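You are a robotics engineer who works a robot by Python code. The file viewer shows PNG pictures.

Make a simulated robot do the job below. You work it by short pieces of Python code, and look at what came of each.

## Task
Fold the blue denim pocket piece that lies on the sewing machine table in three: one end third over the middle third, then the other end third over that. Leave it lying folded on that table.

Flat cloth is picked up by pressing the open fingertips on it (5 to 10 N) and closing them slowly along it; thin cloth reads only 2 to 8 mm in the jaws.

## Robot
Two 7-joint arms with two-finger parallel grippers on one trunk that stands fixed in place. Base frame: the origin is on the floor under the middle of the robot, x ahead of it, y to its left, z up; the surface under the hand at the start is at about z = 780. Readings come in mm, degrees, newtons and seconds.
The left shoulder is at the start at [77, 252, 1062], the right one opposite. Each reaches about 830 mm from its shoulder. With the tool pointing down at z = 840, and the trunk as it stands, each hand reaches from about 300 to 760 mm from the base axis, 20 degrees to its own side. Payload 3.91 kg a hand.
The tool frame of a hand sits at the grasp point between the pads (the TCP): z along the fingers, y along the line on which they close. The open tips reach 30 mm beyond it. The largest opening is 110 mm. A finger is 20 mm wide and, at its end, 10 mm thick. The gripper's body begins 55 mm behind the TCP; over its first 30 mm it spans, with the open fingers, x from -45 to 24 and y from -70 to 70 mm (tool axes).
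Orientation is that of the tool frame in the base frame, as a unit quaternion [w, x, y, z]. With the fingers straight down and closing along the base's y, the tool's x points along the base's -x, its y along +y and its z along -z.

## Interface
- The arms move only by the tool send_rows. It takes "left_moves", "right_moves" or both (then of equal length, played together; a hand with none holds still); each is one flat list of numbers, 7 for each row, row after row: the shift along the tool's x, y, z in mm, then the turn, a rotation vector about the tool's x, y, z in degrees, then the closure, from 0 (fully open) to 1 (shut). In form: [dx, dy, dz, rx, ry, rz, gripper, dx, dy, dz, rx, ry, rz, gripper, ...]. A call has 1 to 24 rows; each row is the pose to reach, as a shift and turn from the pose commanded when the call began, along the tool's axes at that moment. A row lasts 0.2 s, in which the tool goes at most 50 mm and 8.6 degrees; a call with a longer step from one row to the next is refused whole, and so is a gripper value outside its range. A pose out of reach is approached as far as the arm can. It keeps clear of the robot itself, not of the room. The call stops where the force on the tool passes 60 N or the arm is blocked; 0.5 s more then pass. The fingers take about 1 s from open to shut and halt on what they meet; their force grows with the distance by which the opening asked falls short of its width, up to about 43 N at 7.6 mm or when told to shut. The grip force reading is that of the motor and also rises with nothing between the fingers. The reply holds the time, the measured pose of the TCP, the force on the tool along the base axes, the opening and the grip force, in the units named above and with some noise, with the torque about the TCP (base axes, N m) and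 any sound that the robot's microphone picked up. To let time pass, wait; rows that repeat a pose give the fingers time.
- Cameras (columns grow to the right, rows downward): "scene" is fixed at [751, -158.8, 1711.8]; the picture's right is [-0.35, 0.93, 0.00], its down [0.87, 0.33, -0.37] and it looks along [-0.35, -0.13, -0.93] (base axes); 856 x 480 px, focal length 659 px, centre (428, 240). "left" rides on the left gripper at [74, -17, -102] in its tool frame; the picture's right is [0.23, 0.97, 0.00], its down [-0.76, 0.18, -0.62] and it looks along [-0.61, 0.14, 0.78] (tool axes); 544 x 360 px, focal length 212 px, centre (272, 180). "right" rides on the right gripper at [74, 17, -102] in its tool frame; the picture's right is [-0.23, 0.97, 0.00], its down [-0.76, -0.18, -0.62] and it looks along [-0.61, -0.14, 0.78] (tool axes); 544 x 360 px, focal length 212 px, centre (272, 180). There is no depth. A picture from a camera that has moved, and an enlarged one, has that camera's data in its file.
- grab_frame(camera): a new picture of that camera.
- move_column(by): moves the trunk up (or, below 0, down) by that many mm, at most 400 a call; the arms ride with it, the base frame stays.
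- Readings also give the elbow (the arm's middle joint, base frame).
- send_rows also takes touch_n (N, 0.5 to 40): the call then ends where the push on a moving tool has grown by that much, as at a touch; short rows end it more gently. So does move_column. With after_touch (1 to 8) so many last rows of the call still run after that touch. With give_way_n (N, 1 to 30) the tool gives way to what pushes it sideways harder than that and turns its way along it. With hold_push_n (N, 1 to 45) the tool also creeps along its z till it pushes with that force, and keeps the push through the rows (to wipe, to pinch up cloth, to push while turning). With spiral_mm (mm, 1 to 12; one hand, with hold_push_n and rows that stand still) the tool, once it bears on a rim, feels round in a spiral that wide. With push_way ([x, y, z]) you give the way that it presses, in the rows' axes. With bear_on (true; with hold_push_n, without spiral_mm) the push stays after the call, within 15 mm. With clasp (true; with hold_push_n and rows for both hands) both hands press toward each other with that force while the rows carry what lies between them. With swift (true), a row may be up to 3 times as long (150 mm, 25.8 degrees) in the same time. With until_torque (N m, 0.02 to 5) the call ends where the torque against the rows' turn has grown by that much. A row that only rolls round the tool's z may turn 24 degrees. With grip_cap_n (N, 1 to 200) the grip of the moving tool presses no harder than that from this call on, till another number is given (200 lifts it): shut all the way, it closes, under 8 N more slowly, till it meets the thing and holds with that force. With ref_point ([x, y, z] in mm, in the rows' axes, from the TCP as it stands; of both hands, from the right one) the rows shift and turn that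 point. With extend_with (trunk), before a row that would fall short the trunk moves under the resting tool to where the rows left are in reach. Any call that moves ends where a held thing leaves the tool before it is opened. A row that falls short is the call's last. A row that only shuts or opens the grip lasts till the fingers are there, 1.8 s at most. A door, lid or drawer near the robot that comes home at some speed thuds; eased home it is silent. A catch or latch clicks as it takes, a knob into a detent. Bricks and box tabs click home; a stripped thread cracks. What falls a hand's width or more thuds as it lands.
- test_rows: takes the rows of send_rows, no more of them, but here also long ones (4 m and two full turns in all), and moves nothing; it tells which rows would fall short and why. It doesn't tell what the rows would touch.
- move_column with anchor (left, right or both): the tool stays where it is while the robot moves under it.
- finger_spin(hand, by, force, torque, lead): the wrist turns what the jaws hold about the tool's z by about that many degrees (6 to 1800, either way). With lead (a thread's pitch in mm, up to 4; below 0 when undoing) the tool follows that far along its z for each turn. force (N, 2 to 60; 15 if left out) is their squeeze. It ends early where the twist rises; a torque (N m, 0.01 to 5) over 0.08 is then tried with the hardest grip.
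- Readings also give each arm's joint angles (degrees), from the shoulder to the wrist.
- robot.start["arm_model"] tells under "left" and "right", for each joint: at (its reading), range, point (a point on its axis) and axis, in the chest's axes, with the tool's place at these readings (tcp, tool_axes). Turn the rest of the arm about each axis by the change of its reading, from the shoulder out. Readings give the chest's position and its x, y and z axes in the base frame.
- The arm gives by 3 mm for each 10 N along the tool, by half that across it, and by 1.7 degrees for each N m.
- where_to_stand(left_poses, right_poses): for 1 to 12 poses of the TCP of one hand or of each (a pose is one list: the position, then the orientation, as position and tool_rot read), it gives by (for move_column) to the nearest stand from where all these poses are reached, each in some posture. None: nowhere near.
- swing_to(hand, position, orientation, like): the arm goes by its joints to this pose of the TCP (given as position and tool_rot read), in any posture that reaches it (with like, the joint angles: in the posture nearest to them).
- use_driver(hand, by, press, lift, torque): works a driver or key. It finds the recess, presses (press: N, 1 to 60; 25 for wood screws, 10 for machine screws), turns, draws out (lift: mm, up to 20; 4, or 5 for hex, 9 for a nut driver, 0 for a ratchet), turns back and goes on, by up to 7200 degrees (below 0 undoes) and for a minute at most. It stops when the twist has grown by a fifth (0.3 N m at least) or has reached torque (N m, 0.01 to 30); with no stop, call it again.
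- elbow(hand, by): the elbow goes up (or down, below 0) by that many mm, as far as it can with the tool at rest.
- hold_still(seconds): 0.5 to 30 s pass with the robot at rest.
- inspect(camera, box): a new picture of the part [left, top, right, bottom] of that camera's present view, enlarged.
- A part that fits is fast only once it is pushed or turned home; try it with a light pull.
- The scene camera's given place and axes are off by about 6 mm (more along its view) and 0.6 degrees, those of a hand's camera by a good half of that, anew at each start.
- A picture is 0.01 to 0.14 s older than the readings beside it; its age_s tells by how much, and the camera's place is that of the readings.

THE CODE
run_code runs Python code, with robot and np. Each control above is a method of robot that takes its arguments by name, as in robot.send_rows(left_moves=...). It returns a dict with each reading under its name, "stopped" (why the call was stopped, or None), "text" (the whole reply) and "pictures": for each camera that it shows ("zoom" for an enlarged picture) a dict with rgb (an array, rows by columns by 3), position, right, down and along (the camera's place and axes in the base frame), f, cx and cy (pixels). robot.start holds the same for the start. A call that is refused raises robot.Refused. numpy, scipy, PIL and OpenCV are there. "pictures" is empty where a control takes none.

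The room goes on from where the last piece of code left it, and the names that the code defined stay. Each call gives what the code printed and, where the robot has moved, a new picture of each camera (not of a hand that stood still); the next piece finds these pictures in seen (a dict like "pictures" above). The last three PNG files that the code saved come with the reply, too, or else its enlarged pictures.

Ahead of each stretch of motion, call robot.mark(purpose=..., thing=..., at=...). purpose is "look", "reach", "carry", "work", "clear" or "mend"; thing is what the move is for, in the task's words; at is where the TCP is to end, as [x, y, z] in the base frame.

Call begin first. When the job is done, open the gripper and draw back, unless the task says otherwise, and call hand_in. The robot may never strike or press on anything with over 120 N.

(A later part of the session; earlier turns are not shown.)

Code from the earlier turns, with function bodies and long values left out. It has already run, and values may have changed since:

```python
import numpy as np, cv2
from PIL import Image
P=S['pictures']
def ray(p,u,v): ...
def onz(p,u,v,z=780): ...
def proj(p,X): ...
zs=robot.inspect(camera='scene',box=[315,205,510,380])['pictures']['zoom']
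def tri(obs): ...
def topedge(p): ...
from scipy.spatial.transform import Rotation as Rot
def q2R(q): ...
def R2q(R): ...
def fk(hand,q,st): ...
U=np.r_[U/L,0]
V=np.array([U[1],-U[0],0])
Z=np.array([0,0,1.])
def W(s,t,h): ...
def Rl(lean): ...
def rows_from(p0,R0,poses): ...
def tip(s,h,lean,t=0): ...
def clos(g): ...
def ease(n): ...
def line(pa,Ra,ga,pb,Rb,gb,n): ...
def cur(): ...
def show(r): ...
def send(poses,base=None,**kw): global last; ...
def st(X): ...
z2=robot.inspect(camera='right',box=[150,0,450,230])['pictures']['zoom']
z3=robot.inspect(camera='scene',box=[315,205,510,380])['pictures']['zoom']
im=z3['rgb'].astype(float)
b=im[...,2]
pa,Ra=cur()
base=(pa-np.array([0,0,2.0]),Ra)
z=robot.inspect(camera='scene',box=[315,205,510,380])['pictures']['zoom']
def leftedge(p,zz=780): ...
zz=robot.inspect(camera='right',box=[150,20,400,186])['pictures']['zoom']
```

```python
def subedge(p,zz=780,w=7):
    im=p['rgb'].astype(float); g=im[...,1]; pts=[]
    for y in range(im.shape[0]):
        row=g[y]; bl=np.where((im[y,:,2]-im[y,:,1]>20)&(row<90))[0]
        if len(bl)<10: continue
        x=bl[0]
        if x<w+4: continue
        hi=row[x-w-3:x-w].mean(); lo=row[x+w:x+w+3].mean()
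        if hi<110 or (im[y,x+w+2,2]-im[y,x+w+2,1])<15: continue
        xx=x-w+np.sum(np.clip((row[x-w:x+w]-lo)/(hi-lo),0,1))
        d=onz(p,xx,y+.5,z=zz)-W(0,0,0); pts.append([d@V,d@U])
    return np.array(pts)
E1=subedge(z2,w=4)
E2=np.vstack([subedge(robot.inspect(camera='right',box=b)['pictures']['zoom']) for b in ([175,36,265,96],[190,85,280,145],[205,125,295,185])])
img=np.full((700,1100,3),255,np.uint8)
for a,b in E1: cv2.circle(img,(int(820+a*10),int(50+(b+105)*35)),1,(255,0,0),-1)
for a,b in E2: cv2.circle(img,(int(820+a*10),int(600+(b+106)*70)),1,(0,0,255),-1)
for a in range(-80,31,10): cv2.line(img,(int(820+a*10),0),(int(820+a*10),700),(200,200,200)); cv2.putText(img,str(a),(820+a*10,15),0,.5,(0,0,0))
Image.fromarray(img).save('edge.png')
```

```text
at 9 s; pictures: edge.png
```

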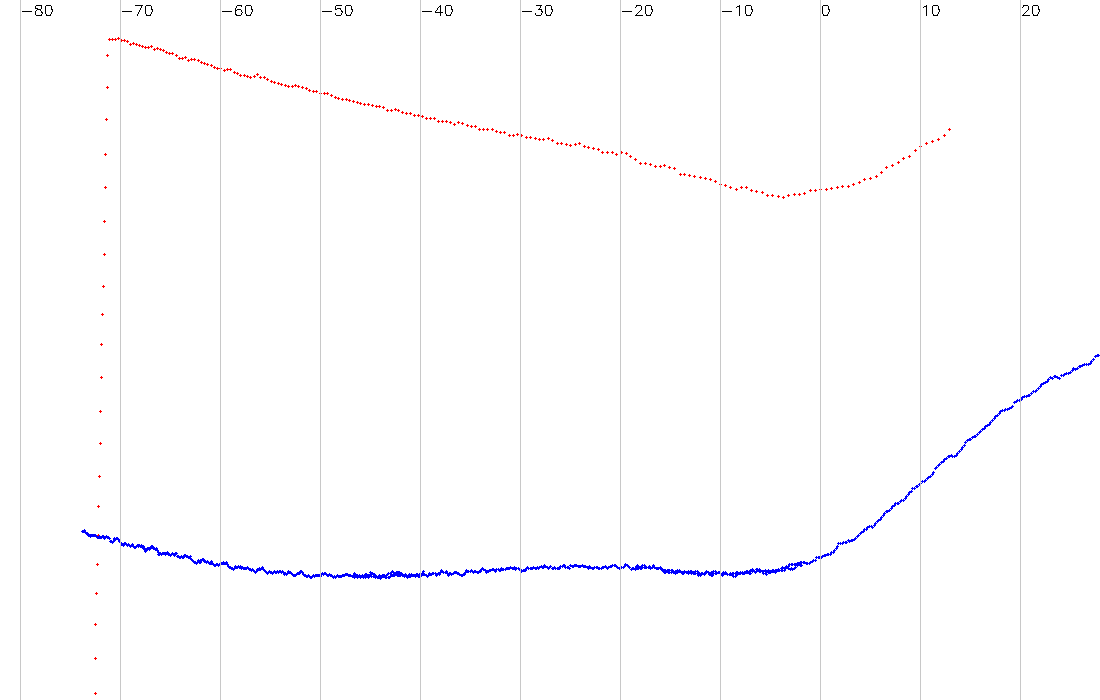

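```python
import time
print('lever',tri([(seen['scene'],254,97),(P['right'],172,146)]),tri([(seen['scene'],250,88),(P['right'],135,133)]))
print('plate front top',tri([(seen['scene'],262,66),(P['right'],127,91)]))
def Ra_(lean):
    a=np.radians(lean); z=-(np.cos(a)*Z+np.sin(a)*U); y=-V; x=np.cross(y,z); return np.c_[x,y,z]
def tipA(s,h,lean,t=3):
    R=Ra_(lean); return W(s,t,h)-30*R[:,2],R
pa,Ra=cur()
for lean in (40,45,50,55):
    ps=[(*tipA(-100,20,-20),.4),(*tipA(-100,0,-20),.4),(*tipA(-45,60,lean/2),1),(*tipA(5,35,lean),1)]
    print(lean,robot.test_rows(right_moves=rows_from(pa,Ra,ps))['text'])
for lean in (25,35,45):
    ps=[(*tipA(85,30,lean),.4),(*tipA(85,0,lean),.4),(*tipA(25,60,0),1),(*tipA(-25,35,-40),1)]
    print('2nd',lean,robot.test_rows(right_moves=rows_from(pa,Ra,ps))['text'])
def pl(p,R): return [float(x) for x in p]+R2q(R)
print(robot.where_to_stand(right_poses=[pl(*tipA(-100,0,-20)),pl(*tipA(5,35,55)),pl(*tipA(85,0,40)),pl(*tipA(-25,35,-40))]))
```

```text
lever (array([ 384.4, -528.6, 1000.5]), [5.8, 5.8]) (array([ 369.6, -547.8,  995.3]), [1.0, 1.0])
plate front top (array([ 340. , -537.9, 1001.2]), [7.5, 7.5])
40 right hand would fall short: row 4 (row 4: joint 2, 6 at its end (1 is at the shoulder); short by 5.0 mm and 1.0 degrees; another posture of the arm reaches the last pose; with extend_with the robot looks for a place from which the rows are in reach)
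45 right hand would fall short: row 4 (row 4: joint 2, 6 at its end (1 is at the shoulder); short by 15.0 mm and 5.0 degrees; another posture of the arm reaches the last pose; with extend_with the robot looks for a place from which the rows are in reach)
50 right hand would fall short: row 4 (row 4: joint 2, 6 at its end (1 is at the shoulder); short by 24.0 mm and 9.0 degrees; another posture of the arm reaches the last pose; with extend_with the robot looks for a place from which the rows are in reach)
55 right hand would fall short: row 4 (row 4: joint 2, 6 at its end (1 is at the shoulder); short by 31.0 mm and 13.0 degrees; another posture of the arm reaches the last pose; with extend_with the robot looks for a place from which the rows are in reach)
2nd 25 right hand would fall short: row 1, 2 (row 1: joint 2 at its end (1 is at the shoulder); short by 26.0 mm and 13.0 degrees; another posture of the arm reaches the last pose; with extend_with the robot looks for a place from which the rows are in reach)
2nd 35 right hand would fall short: row 1, 2, 3 (row 1: joint 2 at its end (1 is at the shoulder); short by 48.0 mm and 25.0 degrees; another posture of the arm reaches the last pose; with extend_with the robot looks for a place from which the rows are in reach)
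2nd 45 right hand would fall short: row 1, 2, 3 (row 1: joint 1, 2, 6 at its end (1 is at the shoulder); short by 66.0 mm and 34.0 degrees; another posture of the arm reaches the last pose; with extend_with the robot looks for a place from which the rows are in reach)
{'stopped': None, 'text': 'by: 100.0', 'by': 100.0, 'pictures': {}}
at 9 s; pictures: scene
```

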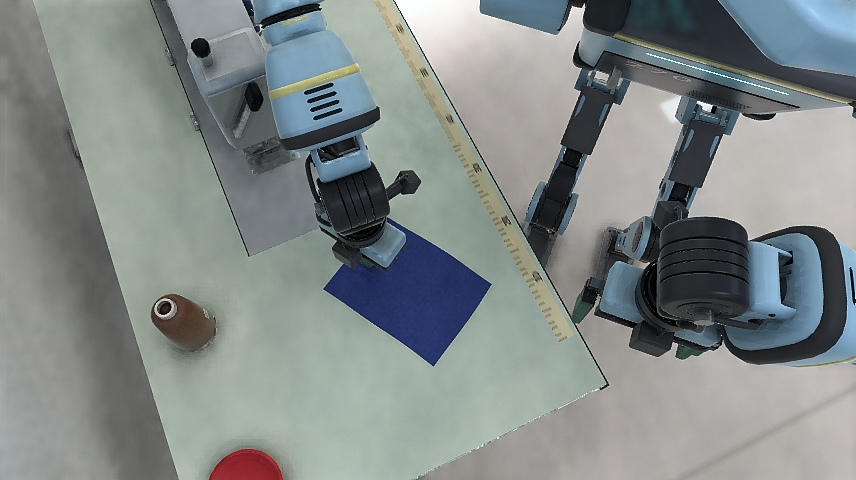

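```python
def mkcloth(nx=13,ny=10,Lx=.199,Ly=.149):
    xs=np.linspace(0,Lx,nx);ys=np.linspace(-Ly/2,Ly/2,ny)
    X=np.array([[x,y,0] for x in xs for y in ys]); idx=lambda i,j:i*ny+j
    T=[]
    for i in range(nx-1):
        for j in range(ny-1):
            T+=[(idx(i,j),idx(i+1,j),idx(i+1,j+1)),(idx(i,j),idx(i+1,j+1),idx(i,j+1))]
    ed={}
    for t in T:
        for k in range(3): ed.setdefault(tuple(sorted((t[k],t[(k+1)%3]))),[]).append(t[(k+2)%3])
    E=np.array(list(ed)); Q=np.zeros((len(X),len(X)))
    cot=lambda a,b:a@b/np.linalg.norm(np.cross(a,b))
    for (a,b),o in ed.items():
        if len(o)<2: continue
        c,d=o;e0=X[b]-X[a];e1=X[c]-X[a];e2=X[d]-X[a];e3=X[c]-X[b];e4=X[d]-X[b]
        K=np.array([cot(-e0,e3)+cot(-e0,e4),cot(e0,e1)+cot(e0,e2),-cot(e0,e1)-cot(-e0,e3),-cot(e0,e2)-cot(-e0,e4)])
        A=(np.linalg.norm(np.cross(e0,e1))+np.linalg.norm(np.cross(e0,e2)))/2
        ii=[a,b,c,d];Q[np.ix_(ii,ii)]+=np.outer(K,K)/A
    return X,np.array(T),E,Q
def simulate(c,mode,pre,fin,path,nx=13,ny=10,mu=.5,ov=.007):
    X0,T,E,Q=mkcloth(nx,ny);n=len(X0);m=.012/n;B=4*c**3;Q=Q*B
    D=np.zeros((len(E),n));D[np.arange(len(E)),E[:,0]]=-1;D[np.arange(len(E)),E[:,1]]=1
    import scipy.sparse as sp
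    D=sp.csr_matrix(D);Dt=D.T.tocsr();Q=sp.csr_matrix(np.where(abs(Q)>1e-12,Q,0))
    L0=np.linalg.norm(D@X0,axis=1);x=X0.copy();v=np.zeros_like(x);dt=3e-4;snaps=[]
    def step(fext,floor):
        d=D@x;l=np.sqrt((d*d).sum(1));dn=d/l[:,None];dv=((D@v)*dn).sum(1)
        f=-Dt@(dn*(100*(l-L0)+.02*dv)[:,None])-Q@x+fext;f[:,2]-=m*9.81
        v[:]+=dt*f/m;v[:]*=(1-4*dt)
        pen=np.clip(floor-(x[:,2]+dt*v[:,2]),0,None)/dt;pen=np.minimum(pen,np.clip(-v[:,2],0,None)+.02);v[:,2]+=pen
        vt=np.sqrt(v[:,0]**2+v[:,1]**2)+1e-12;v[:,:2]*=np.clip(1-mu*pen/vt,0,1)[:,None]
        x[:]+=dt*v
    fl=np.zeros(n);j0=ny//2
    if mode=='A':
        a,b=j0-2,j0+1; pins=[a,b]; tgt=np.array([[0,-.0015,0],[0,.0015,0]]); up=[j0-1,j0]; org=np.array([ov,0,0.])
    else:
        pins=[j0-1,j0,2*ny+j0-1,2*ny+j0]; tgt=X0[pins].copy();tgt[:2,0]=X0[2*ny,0]-.003;up=[ny+j0-1,ny+j0];org=np.array([X0[2*ny,0],0,0])
    N=2500
    for k in range(N+800):
        e=min(1,k/N);f=np.zeros_like(x);f[pins]=100*(X0[pins]+(tgt-X0[pins])*e-x[pins])-.03*v[pins]
        if e<.2:f[up,2]+=.01
        if mode=='A' and e>.3:
            w=.03*(1-e)+.002
            f[up,1]-=50*(x[up,1]-np.clip(x[up,1],-w,w))
        step(f,fl)
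    snaps.append(x.copy())
    if mode=='A': G=pins+up+([ny+j0-1,ny+j0] if pre is not None else [])
    else: G=pins+up
    pre=pre or 0
    loc=x[G]-org;Ry=lambda a:Rot.from_euler('y',a,degrees=True).as_matrix()
    path=np.array([[org[0]*1e3,0]]+path)/1e3;cl=np.r_[0,np.cumsum(np.linalg.norm(np.diff(path,axis=0),axis=1))];N=6000
    kk=np.linspace(0,1,N);ps=np.c_[np.interp(kk*cl[-1],cl,path[:,0]),np.zeros(N),np.interp(kk*cl[-1],cl,path[:,1])]
    Rs=Rot.from_euler('y',((fin-pre)*np.minimum(kk*1.15,1))[:,None],degrees=True).as_matrix()
    flap=X0[:,0]<.06
    for k in range(N+600):
        q=min(k,N-1);f=np.zeros_like(x);f[G]=100*(ps[q]+loc@Rs[q].T-x[G])-.03*v[G]
        fl=np.where(flap&(x[:,0]>.07),.002,0);step(f,fl)
        if k==N//2:snaps.append(x.copy())
    snaps.append(x.copy())
    for k in range(2500):
        fl=np.where(flap&(x[:,0]>.07),.002,0);step(0,fl)
    snaps.append(x.copy());return snaps,T
def draw(snaps,T,label):
    im=np.full((270,250*len(snaps),3),255,np.uint8)
    for k,x in enumerate(snaps):
        x=x*1e3;o=np.argsort(x[T][:,:,2].mean(1)-1e-3*np.arange(len(T)))
        for t in T[o]:
            nn=np.cross(x[t[1]]-x[t[0]],x[t[2]]-x[t[0]]);col=(120,150,255) if nn[2]>0 else (255,170,120)
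            p=np.c_[250*k+20+x[t,0],90+x[t,1]].astype(np.int32);cv2.fillPoly(im,[p],col);cv2.polylines(im,[p],True,(60,60,60))
            p=np.c_[250*k+20+x[t,0],265-x[t,2]].astype(np.int32);cv2.polylines(im,[p],True,(60,60,60))
    cv2.putText(im,label,(2,11),0,.4,(200,0,0));return im
t0=time.time()
pathA=[[12,25],[35,55],[66,65],[100,55],[120,30]]
pathC=[[36,18],[50,32],[66,36],[88,28],[98,12]]
ims=[]
for c in (.010,.018):
    s,T=simulate(c,'A',-20,55,pathA);ims.append(draw(s,T,f'A c={c} -20..55'))
    s,T=simulate(c,'C',0,40,pathC);ims.append(draw(s,T,f'C c={c}'))
Image.fromarray(np.vstack(ims)).save('sim.png');print(time.time()-t0)
```

```text
5.32692813873291
at 9 s; pictures: sim.png
```

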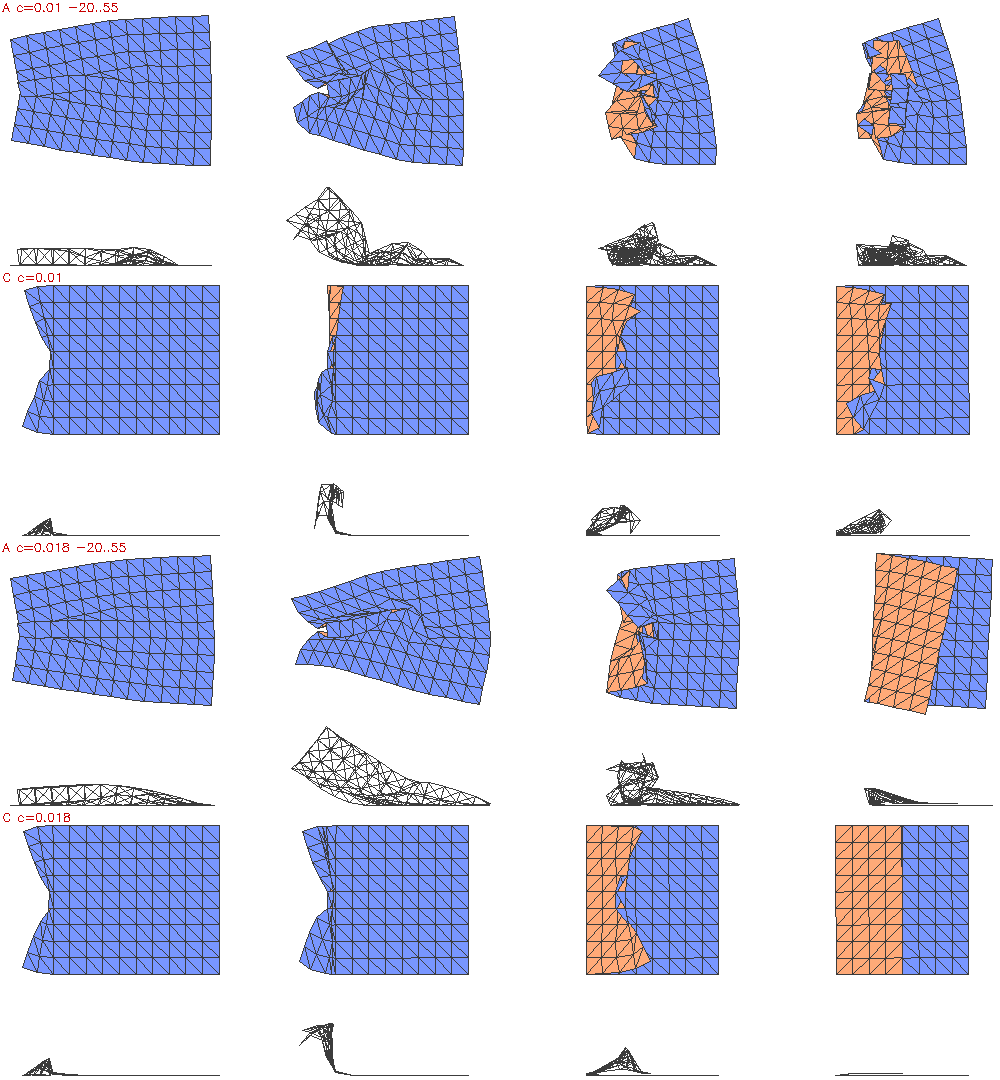

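```python
from scipy.ndimage import map_coordinates
def edge_profile(cam,pa_,pb_,nfr=3,nseg=4,half=2.5,ds=.25):
    # pa_,pb_: corner points on the table; returns offset of the edge from the chord
    pa_=np.array(pa_);pb_=np.array(pb_);Lc=np.linalg.norm(pb_-pa_);e=(pb_-pa_)/Lc;nv=np.cross(Z,e)
    full=robot.grab_frame(camera=cam)['pictures'][cam];H,Wd=full['rgb'].shape[:2]
    out=[]
    for k in range(nseg):
        ss=np.arange(Lc*k/nseg,Lc*(k+1)/nseg,ds);c=proj(full,pa_+e*ss.mean())
        bw,bh=Wd/6,H/6;x0=np.clip(c[0]-bw/2,0,Wd-bw);y0=np.clip(c[1]-bh/2,0,H-bh)
        ims=[robot.inspect(camera=cam,box=[float(x0),float(y0),float(x0+bw),float(y0+bh)])['pictures']['zoom'] for _ in range(nfr)]
        p=ims[0];g=np.mean([q['rgb'][...,1].astype(float) for q in ims],0)
        os_=np.arange(-7,7,.05)
        for s_ in ss:
            uv=np.array([proj(p,pa_+e*s_+nv*o) for o in (os_[0],os_[-1])])
            if uv.min()<2 or uv[:,0].max()>Wd-2 or uv[:,1].max()>H-2: continue
            rr=(pa_+e*s_)[None]+nv[None]*os_[:,None]-np.array(p['position']);zz_=rr@np.array(p['along'])
            uu_=p['cx']+p['f']*(rr@np.array(p['right']))/zz_;vv_=p['cy']+p['f']*(rr@np.array(p['down']))/zz_
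            pr=map_coordinates(g,[vv_-.5,uu_-.5],order=1)
            if abs(pr[:20].mean()-pr[-20:].mean())<60: continue
            i=np.argmax(abs(np.convolve(pr,np.r_[np.ones(8),-np.ones(8)],'valid')))+8
            if i<30 or i>len(pr)-30: continue
            a=pr[i-30:i-20].mean();b=pr[i+20:i+30].mean()
            out.append([s_,os_[i-20]+.05*np.sum((pr[i-20:i+20]-b)/(a-b))])
    return np.array(out),Lc
import scipy.interpolate as si
def scanN(E,Lc,Ns):
    for N in Ns:
        kn=np.linspace(0,Lc,N+1)
        B=np.stack([np.interp(E[:,0],kn,np.eye(N+1)[i]) for i in range(N+1)],1)
        c=np.linalg.lstsq(B,E[:,1],rcond=None)[0]
        print(N,round(float(np.std(B@c-E[:,1])),4),end='; ')
    print()
pr_=seen['right']
Ef,Lf=edge_profile('right',W(-108.5,78,0),onz(pr_,488,181))
Ef=Ef[(Ef[:,0]>62)&(Ef[:,0]<Lf-3)];print(len(Ef),Lf);scanN(Ef,Lf,range(8,38))
Eg,Lg=edge_profile('scene',W(-111,77.8,0),W(87.8,79.9,0));Eg=Eg[(Eg[:,0]>3)&(Eg[:,0]<Lg-3)];print(len(Eg));scanN(Eg,Lg,range(8,38))
img=np.full((600,1100,3),255,np.uint8)
for E,c,y0 in ((Ef,(255,0,0),150),(Eg,(0,0,255),450)):
    res=E[:,1]-np.polyval(np.polyfit(E[:,0],E[:,1],6),E[:,0])
    for a,b in zip(E[:,0],res): cv2.circle(img,(int(30+a*5),int(y0+b*800)),1,c,-1)
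for a in range(0,210,10): cv2.line(img,(30+a*5,0),(30+a*5,15),(0,0,0))
Image.fromarray(img).save('edge.png')
```

```text
555 203.63924894778017
8 0.1081; 9 0.0445; 10 0.0727; 11 0.0562; 12 0.0341; 13 0.0412; 14 0.0349; 15 0.0304; 16 0.0281; 17 0.0277; 18 0.0247; 19 0.0245; 20 0.0237; 21 0.0215; 22 0.0226; 23 0.021; 24 0.0192; 25 0.0216; 26 0.0211; 27 0.0203; 28 0.0214; 29 0.0205; 30 0.0199; 31 0.0205; 32 0.0201; 33 0.0194; 34 0.0196; 35 0.0195; 36 0.0187; 37 0.0196; 
771
8 0.0506; 9 0.0471; 10 0.0474; 11 0.046; 12 0.0456; 13 0.0443; 14 0.0442; 15 0.0437; 16 0.0436; 17 0.0431; 18 0.0435; 19 0.0437; 20 0.0436; 21 0.0426; 22 0.0429; 23 0.0427; 24 0.0435; 25 0.0421; 26 0.0425; 27 0.0429; 28 0.0428; 29 0.0425; 30 0.0424; 31 0.0422; 32 0.0419; 33 0.0422; 34 0.0416; 35 0.0414; 36 0.0407; 37 0.0408;
at 9 s; pictures: edge.png
```

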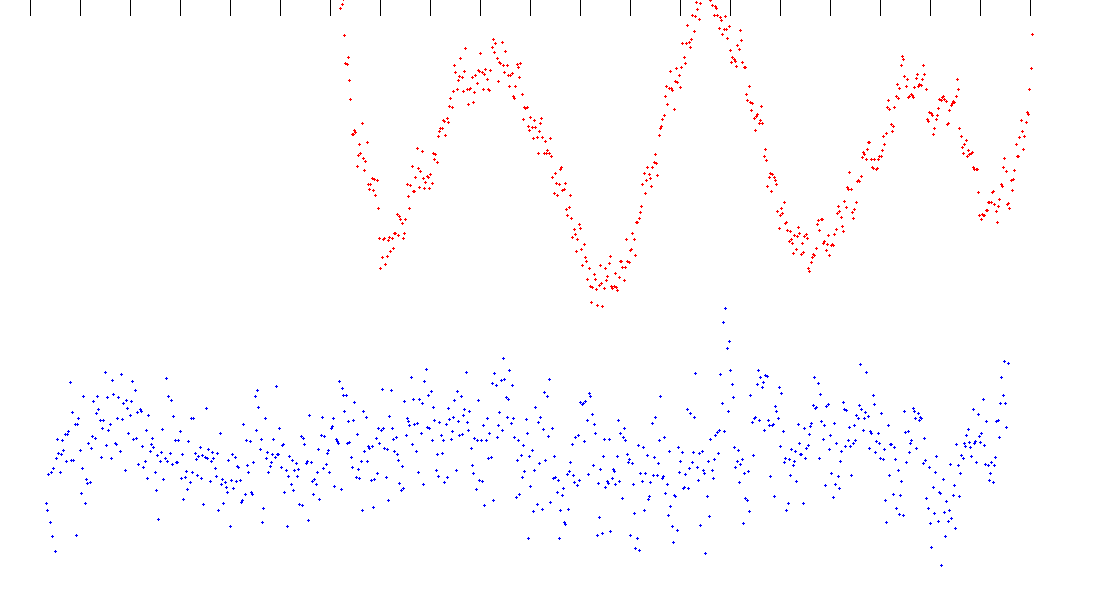

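```python
from scipy.ndimage import gaussian_filter1d
img=np.full((900,1100,3),255,np.uint8)
for E,c,y0 in ((Ef,(255,0,0),250),(Eg,(0,0,255),250)):
    res=E[:,1]-np.polyval(np.polyfit(E[:,0],E[:,1],1),E[:,0])
    for a,b in zip(E[:,0],res): cv2.circle(img,(int(30+a*5),int(y0+b*100)),1,c,-1)
    sl=gaussian_filter1d(res,4,order=1,mode='nearest')/.25
    for a,b in zip(E[:,0],sl): cv2.circle(img,(int(30+a*5),int(700+b*1500)),1,c,-1)
for a in range(0,210,10): cv2.line(img,(30+a*5,0),(30+a*5,900),(210,210,210)); cv2.putText(img,str(a),(30+a*5,15),0,.4,(0,0,0))
Image.fromarray(img).save('edge.png')
```

```text
at 9 s; pictures: edge.png
```

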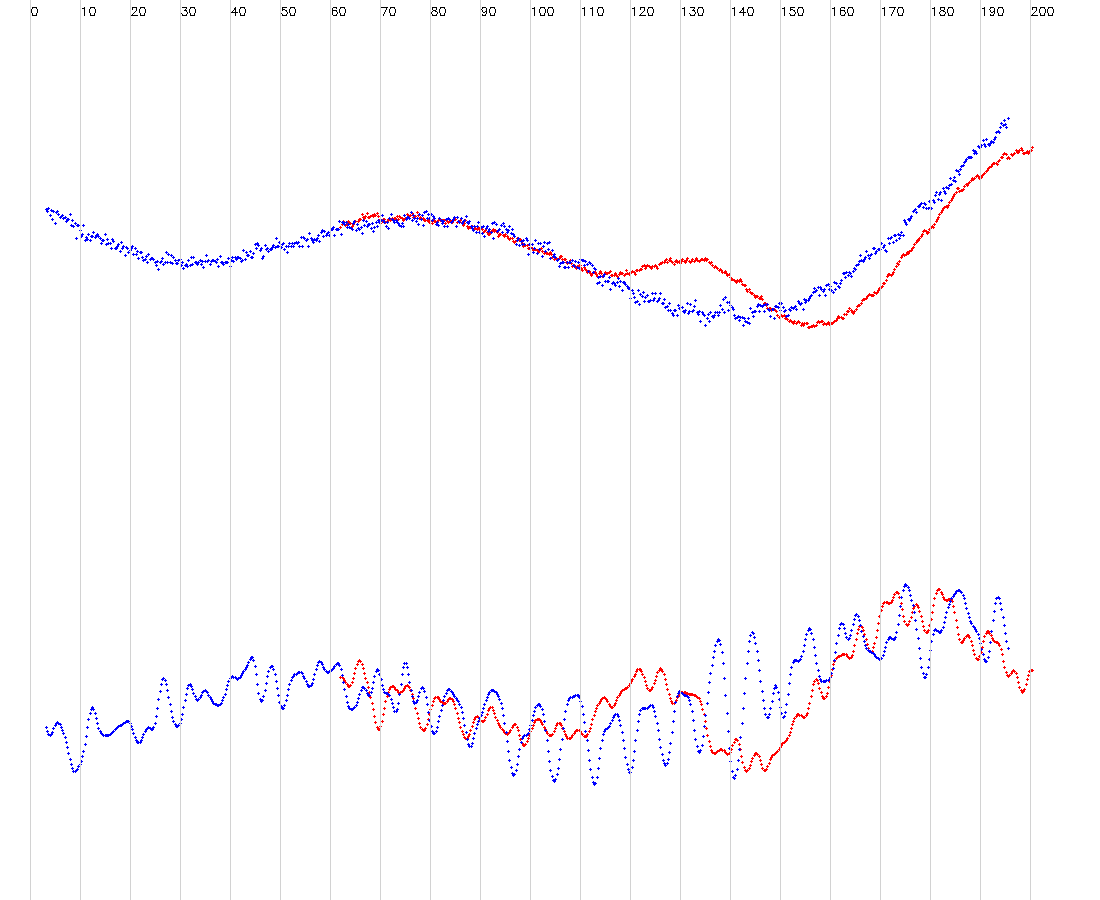

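```python
G0=42.; s0=-92.8; T0=3.; ln=-1.5
robot.mark(purpose='mend',thing='grip the right end of the denim pocket piece anew',at=[float(x) for x in tip(s0,0,ln,T0)[0]])
g=clos(G0)
ps=[(*tip(-82,13,-.3,0),clos(18)),(*tip(-87,12,-.8,1.5),clos(34)),(*tip(-91,10,-1.3,2.5),g),(*tip(s0,7,ln,T0),g)]+[(*tip(s0,h,ln,T0),g) for h in (4.5,2.5,1,-.5,-2,-3.5,-5,-6.5)]
r=send(ps,touch_n=5)
z=robot.inspect(camera='right',box=[205,100,345,193])['pictures']['zoom']
```

```text
t 11.2 stopped stopped in row 10 (right hand): the force on the tool changed by as much as was asked; the commanded pose now lies on the row's line, as far along as the tool got | tip s,t,h [-91.7   4.1   1.3] lean -1.8 side -0.1 gap 42.3 grip 0.1 F [-0.2, 1.2, 0.6] M [0.0, 0.0, 0.02] elbow [253.8, -511.1, 1181.1] q [-16.1, 126.8, 22.2, 111.2, 105.5, -51.7, 51.9]
at 11 s; pictures: scene, right, 082_zoom.png
```

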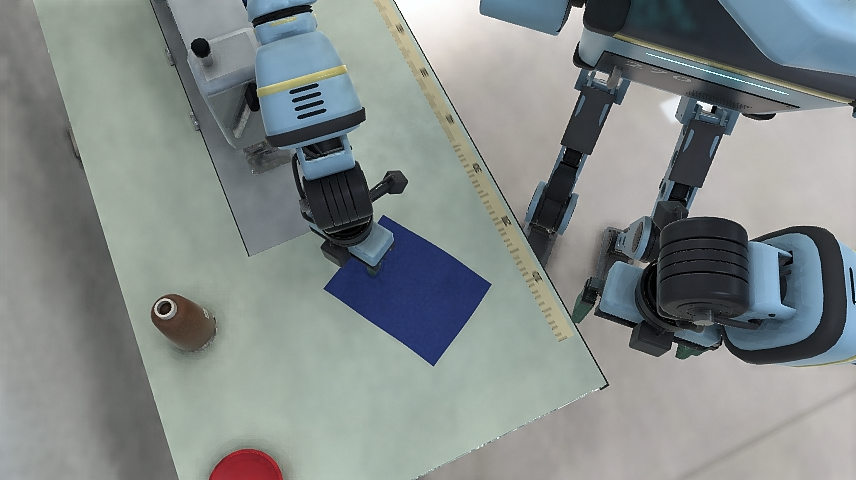

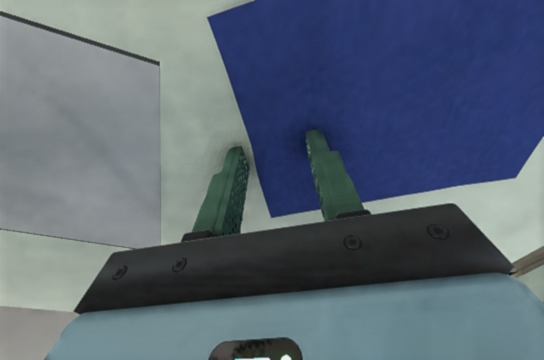

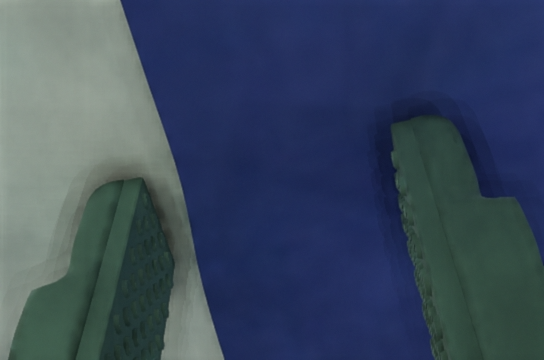

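```python
pa,Ra=cur()
def relrow(ds,dh,dlean,g,Rb=None):
    # tip shift along U and up, and change of lean, from the present pose
    pa,Ra=cur(); Rn=Rot.from_rotvec(-V*np.radians(dlean)).as_matrix()@Ra
    t=pa+30*Ra[:,2]+ds*U+dh*Z
    return (t-30*Rn[:,2],Rn,g)
print(np.degrees(np.arctan2(-relrow(0,0,5,0)[1][:,2]@U,-relrow(0,0,5,0)[1][2,2])))
g=clos(G0)
r=send([relrow(0,-.5,.8,g),relrow(0,-1,1.5,g)]+[relrow(0,-1,1.5,g)]*3,hold_push_n=7)
print('torque about V',np.array(r['right_moment'])@V)
z=robot.inspect(camera='right',box=[205,100,345,193])['pictures']['zoom']
```

```text
3.16476922052855
t 12.4 stopped None | tip s,t,h [-91.1   4.6   1.7] lean -0.4 side 0.3 gap 42.1 grip 0.0 F [-0.5, -0.4, 7.6] M [0.13, 0.01, 0.0] elbow [254.3, -506.0, 1182.8] q [-16.3, 128.0, 22.1, 111.3, 104.8, -51.7, 53.2]
torque about V 0.12396899366384892
at 12 s; pictures: scene, 085_zoom.png
```

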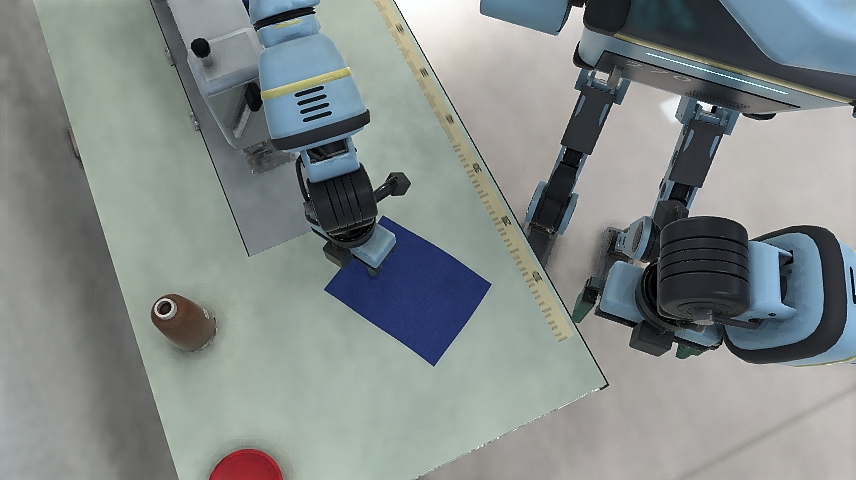

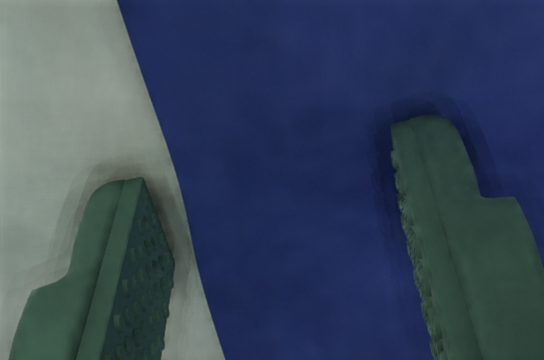

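```python
r=send([relrow(0,0,-.7,g),relrow(0,0,-1.4,g)]+[relrow(0,0,-1.4,g)]*3,hold_push_n=7)
print('torque about V',np.array(r['right_moment'])@V, 'F.U',np.array(r['right_contact_force'])@U)
z=robot.inspect(camera='right',box=[205,100,345,193])['pictures']['zoom']
```

```text
t 13.6 stopped None | tip s,t,h [-91.2   5.    0.9] lean -1.5 side 0.3 gap 42.2 grip 0.1 F [1.1, 0.3, 7.0] M [-0.09, 0.03, 0.05] elbow [253.8, -510.5, 1181.3] q [-16.1, 127.0, 22.1, 111.4, 104.9, -51.3, 52.5]
torque about V -0.09453756013986366 F.U 0.5510988230570186
at 14 s; pictures: scene, 088_zoom.png
```

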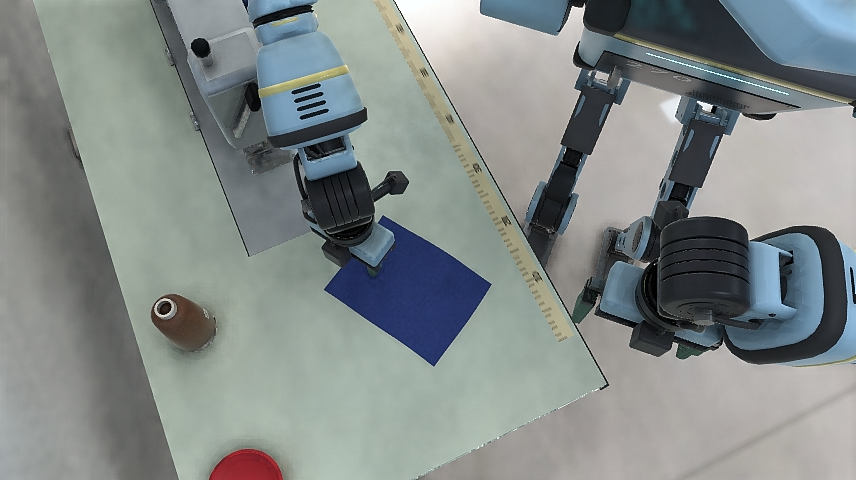

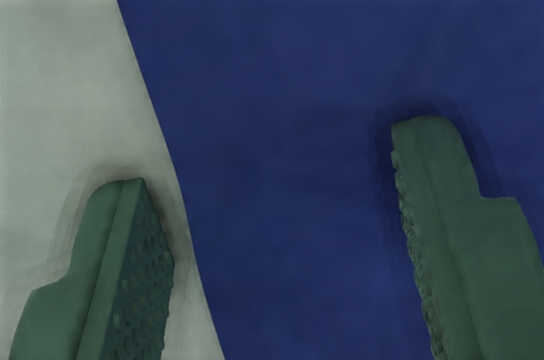

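```python
robot.mark(purpose='work',thing='pinch up the right end of the denim pocket piece',at=[float(x) for x in tip(-72,0,-1.5,4)[0]])
gs=[38.5,35,31.5,28]
r=send([relrow((42-x)/2,0,0,clos(x)) for x in gs],hold_push_n=7)
print('torque about V',np.array(r['right_moment'])@V, 'F.U',np.array(r['right_contact_force'])@U)
z=robot.inspect(camera='right',box=[205,100,345,193])['pictures']['zoom']
```

```text
t 14.9 stopped None | tip s,t,h [-84.3   5.5   0.1] lean -1.9 side 0.2 gap 27.6 grip 0.0 F [0.3, -1.8, 6.2] M [0.09, -0.02, 0.01] elbow [255.6, -508.6, 1180.0] q [-16.7, 127.8, 22.8, 111.4, 105.3, -51.0, 53.1]
torque about V 0.09217782391395558 F.U -1.6783749424655472
at 15 s; pictures: scene, right, 091_zoom.png
```

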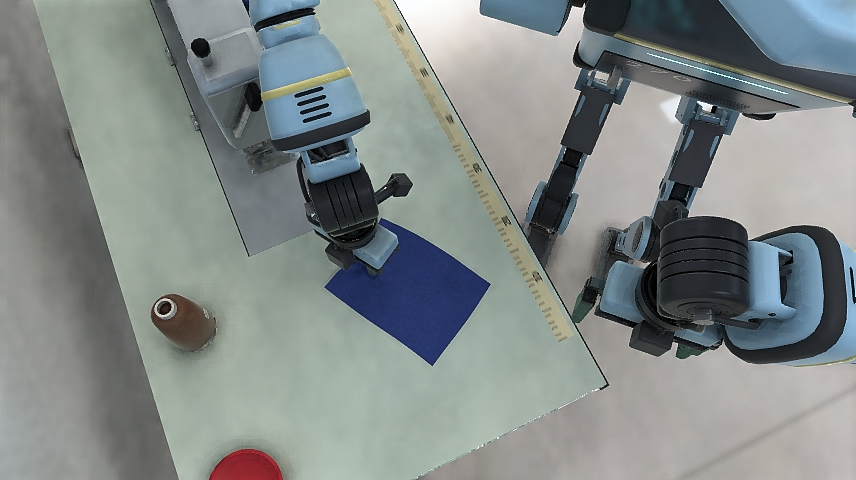

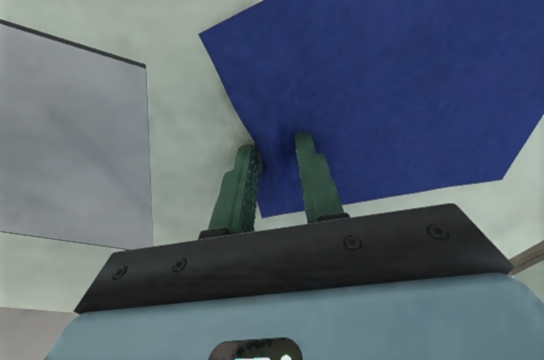

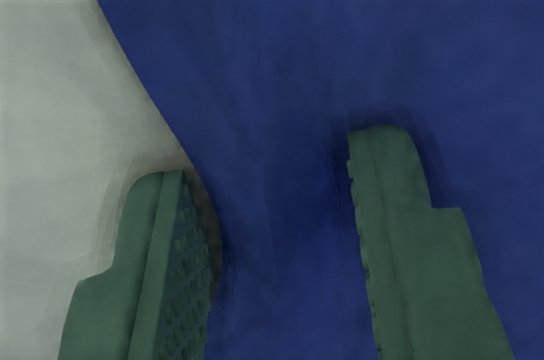

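```python
gs=[24.5,21,17.5,14,10.5,7,3.5,0,0]
r=send([relrow(min((28-x)/2,12),0,0,clos(x)) for x in gs],hold_push_n=6)
z=robot.inspect(camera='right',box=[205,100,345,193])['pictures']['zoom']
z=robot.inspect(camera='scene',box=[315,205,510,380])['pictures']['zoom']
```

```text
t 16.8 stopped None | tip s,t,h [-72.2   3.6   0.9] lean -1.9 side 0.4 gap 2.6 grip 33.0 F [0.0, -1.2, 6.8] M [0.0, 0.01, 0.04] elbow [266.1, -502.0, 1184.2] q [-17.6, 129.4, 23.8, 111.6, 105.6, -50.4, 54.6]
at 17 s; pictures: scene, right, 094_zoom.png, 095_zoom.png
```

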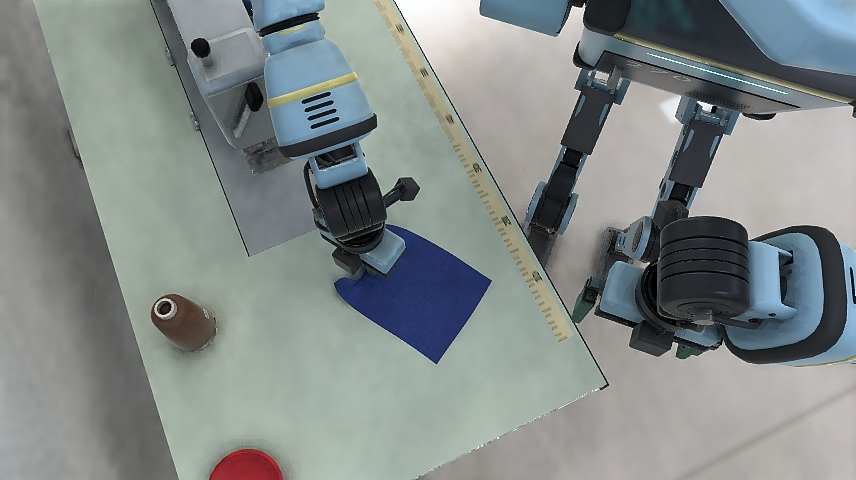

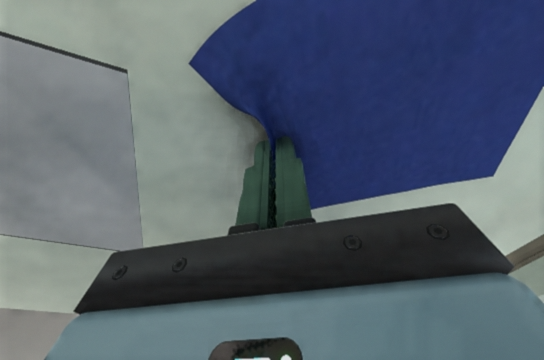

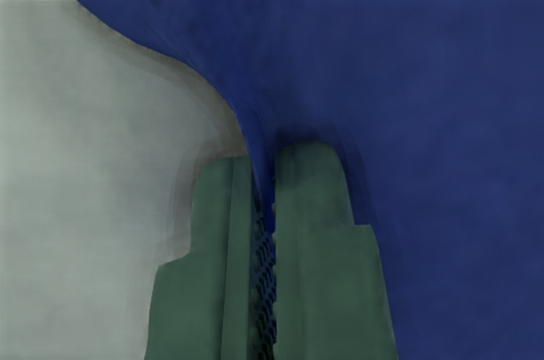

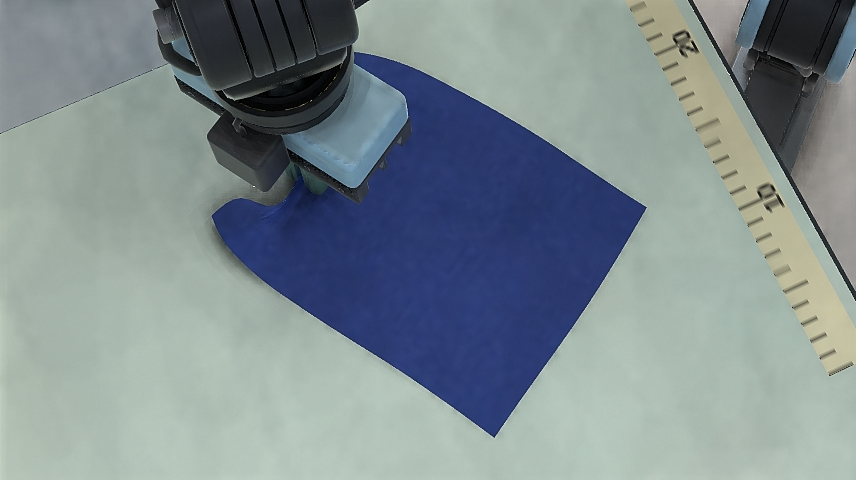

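```python
a=st(onz(z,647,208));b=st(onz(z,494,437));print(a,b,'end edge angle',np.degrees(np.arctan2(b[0]-a[0],b[1]-a[1])))
for uv in [(560,150),(500,112),(440,78),(420,385),(350,340),(290,300)]: print(uv,st(onz(z,*uv)))
print(st(onz(seen['right'],493,176)))
paths={'e92':[[35,15],[46,30],[64,35],[83,28],[92,14]],'e98':[[35,15],[46,30],[66,36],[88,28],[98,14]],'e106':[[35,15],[46,30],[68,38],[94,30],[106,14]]}
rowsim=[]
for c in (.013,.018,.024,.030):
    ims=[]
    for k,pth in paths.items():
        s,T=simulate(c,'C',0,35,pth);ims.append(draw(s[2:],T,f'c={c} {k}'))
    rowsim.append(np.hstack(ims))
Image.fromarray(np.vstack(rowsim)).save('sim.png')
```

```text
[ 88.1 -74.5   0. ] [89.5 75.   0. ] end edge angle 0.5365334224501216
(560, 150) [ 30.9 -75.8   0. ]
(500, 112) [ -8.7 -75.7   0. ]
(440, 78) [-47.7 -73.6   0. ]
(420, 385) [42.4 74.3  0. ]
(350, 340) [-1.7 75.5  0. ]
(290, 300) [-40.7  75.9   0. ]
[97.4 77.   0. ]
at 17 s; pictures: sim.png
```

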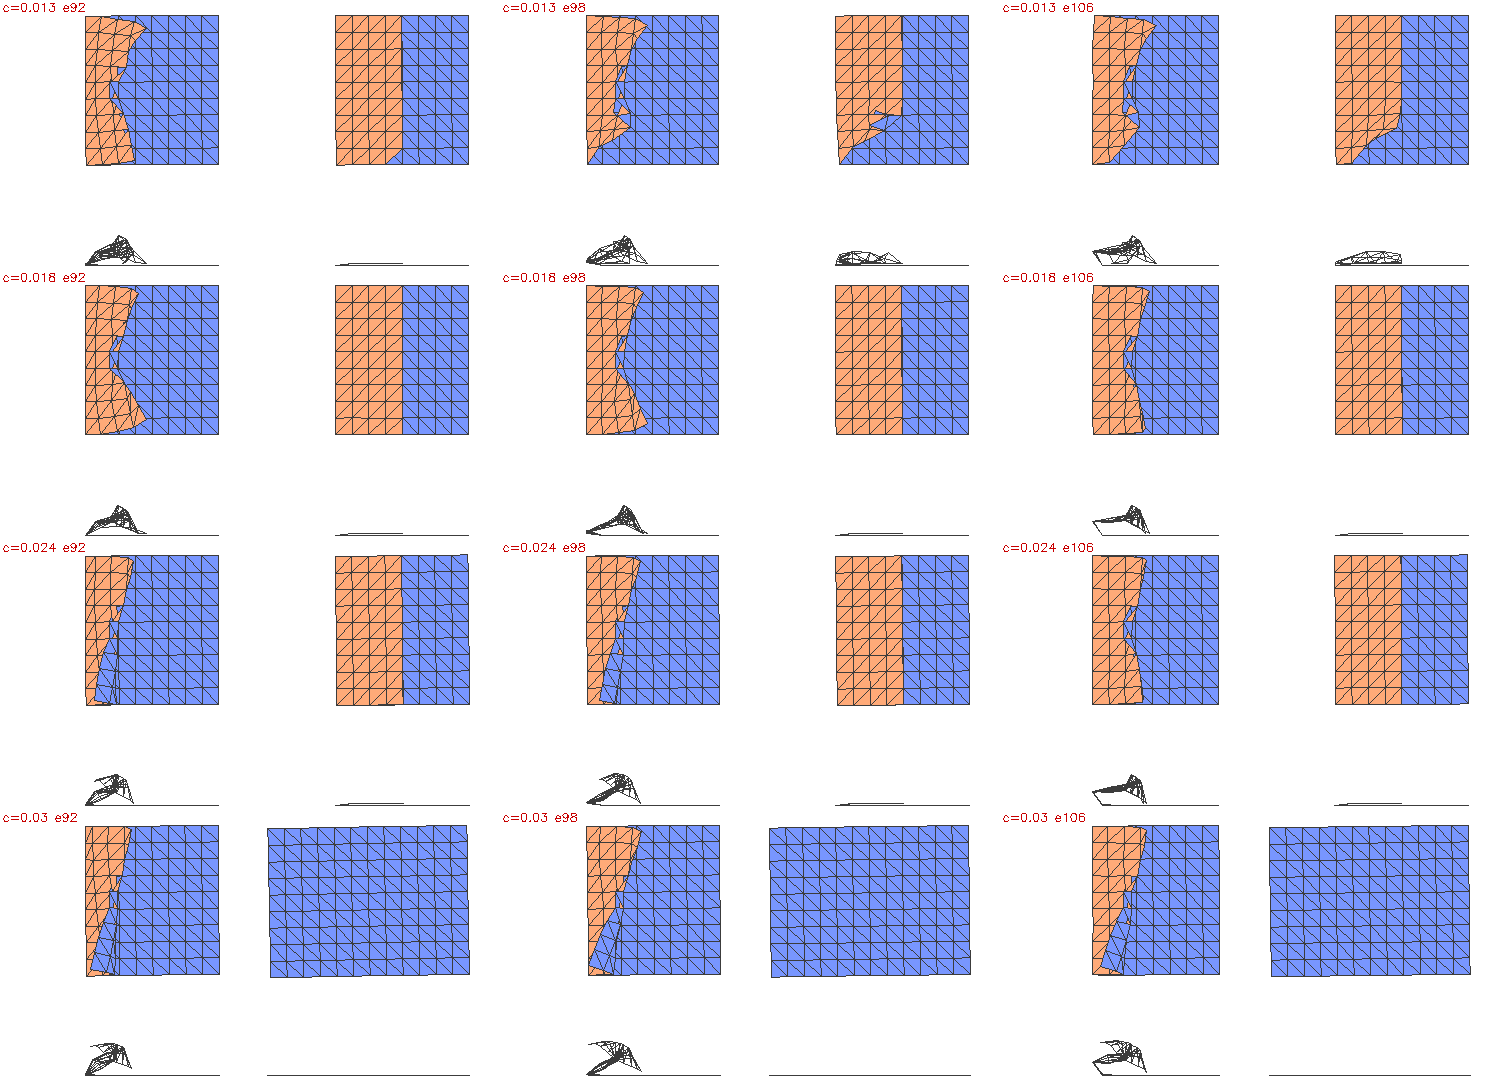

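```python
from scipy.interpolate import CubicSpline
def arc(pts,l0,l1,n,t0,t1,g=1):
    pts=np.array(pts,float);cl=np.r_[0,np.cumsum(np.linalg.norm(np.diff(pts,axis=0),axis=1))];cs_=CubicSpline(cl/cl[-1],pts)
    x=np.arange(1,n+1)/n;e=0.6*(0.5-0.5*np.cos(np.pi*x))+0.4*x;out=[]
    for k in e:
        s_,h_=cs_(k);f=np.clip((k-.05)/.9,0,1);out.append((*tip(s_,h_,l0+(l1-l0)*f,t0+(t1-t0)*k),g))
    return out
ps=arc([(-72,0),(-70,15),(-60,29),(-45,34),(-27,28),(-17,15)],-2,35,14,3.5,3)
pa,Ra=cur();base=(pa-np.array([0,0,2.]),Ra)
print(robot.test_rows(right_moves=rows_from(*base,ps))['text'])
robot.mark(purpose='work',thing='fold the right end third of the denim pocket piece over the middle third',at=[float(x) for x in ps[-1][0]])
r=send(ps,base=base)
z=robot.inspect(camera='right',box=[170,20,420,186])['pictures']['zoom']
zl=robot.inspect(camera='left',box=[0,0,200,132])['pictures']['zoom']
zsn=robot.inspect(camera='scene',box=[315,205,510,380])['pictures']['zoom']
```

```text
every row is in reach
t 20.1 stopped None | tip s,t,h [-16.7   3.7  14.9] lean 34.9 side -0.2 gap 2.6 grip 32.8 F [0.4, -0.3, 0.4] M [0.01, 0.0, 0.0] elbow [366.0, -414.6, 1104.0] q [-45.9, 146.6, 59.1, 101.7, 88.7, -98.7, 79.2]
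at 20 s; pictures: scene, right, 099_zoom.png, 100_zoom.png, 101_zoom.png
```

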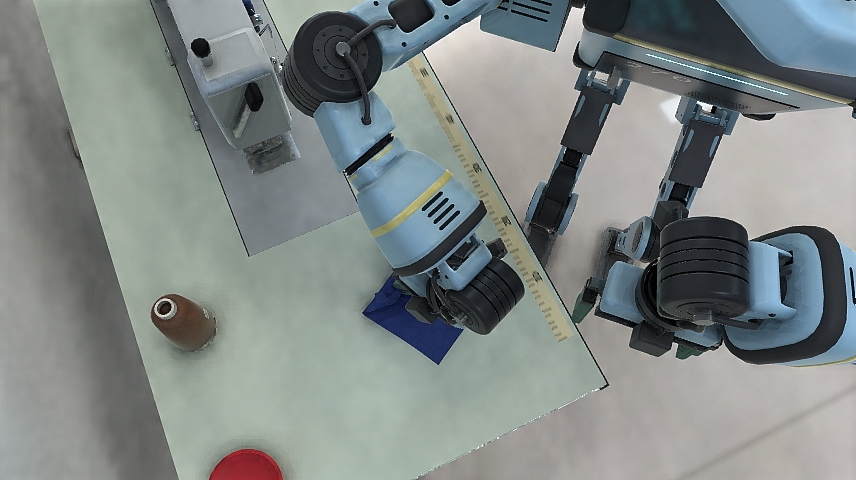

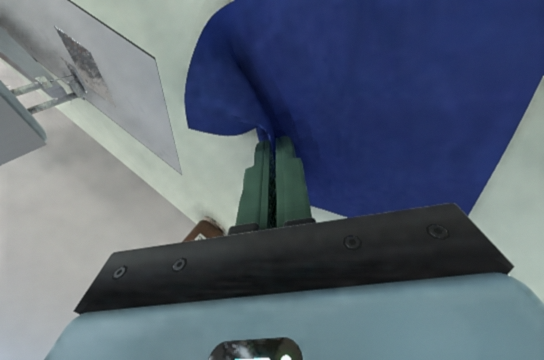

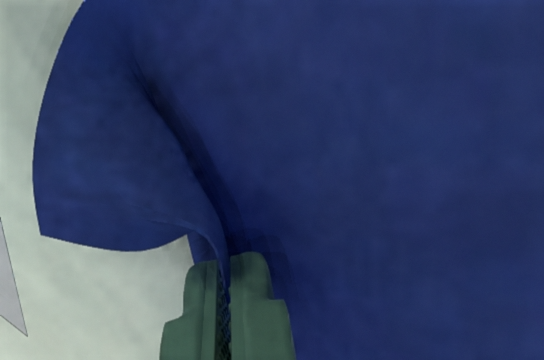

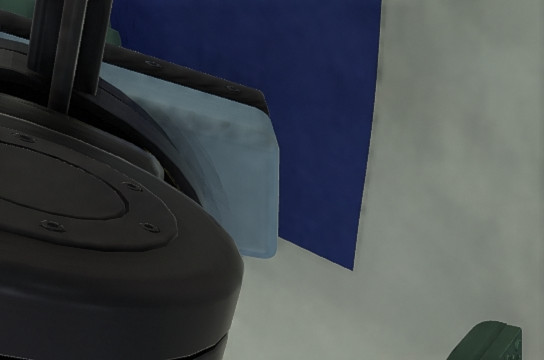

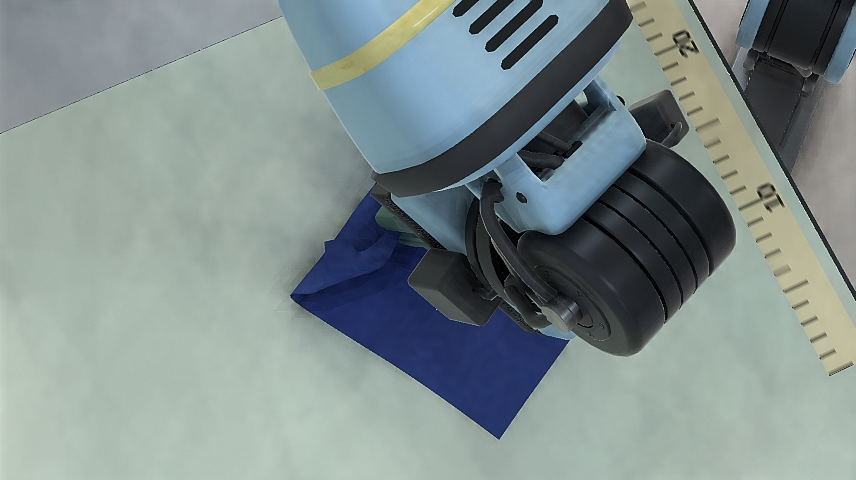

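```python
def bright(p,name,scale=1):
    im=p['rgb'].astype(float); out=np.clip((im-np.array([10,15,45]))*np.array([3.5,3.5,2.6]),0,255).astype(np.uint8)
    I=Image.fromarray(out); I=I.resize((int(I.width*scale),int(I.height*scale)),Image.BICUBIC); I.save(name)
zA=robot.inspect(camera='scene',box=[345,250,445,340])['pictures']['zoom'];bright(zA,'a.png',1.3)
zB=robot.inspect(camera='right',box=[130,0,420,230])['pictures']['zoom'];bright(zB,'b.png',2)
print(st(onz(zsn,290,296)),st(onz(zsn,500,439)),st(onz(zsn,376,183)))
for h in (0,20,40,50,60,70): print(h,'far wing',st(onz(zsn,325,241,780+h)),'near wing',st(onz(seen['right'],187,128,780+h)))
```

```text
[-42.   74.2   0. ] [92.6 74.1  0. ] [-41.2  -3.2   0. ]
0 far wing [-44.6  39.1   0. ] near wing [-141.7    5.     0. ]
20 far wing [-39.8  43.2  20. ] near wing [-103.5   -8.2   20. ]
40 far wing [-34.9  47.3  40. ] near wing [-65.2 -21.5  40. ]
50 far wing [-32.5  49.4  50. ] near wing [-46.  -28.1  50. ]
60 far wing [-30.   51.4  60. ] near wing [-26.9 -34.7  60. ]
70 far wing [-27.6  53.5  70. ] near wing [ -7.7 -41.3  70. ]
at 20 s; pictures: a.png, b.png
```

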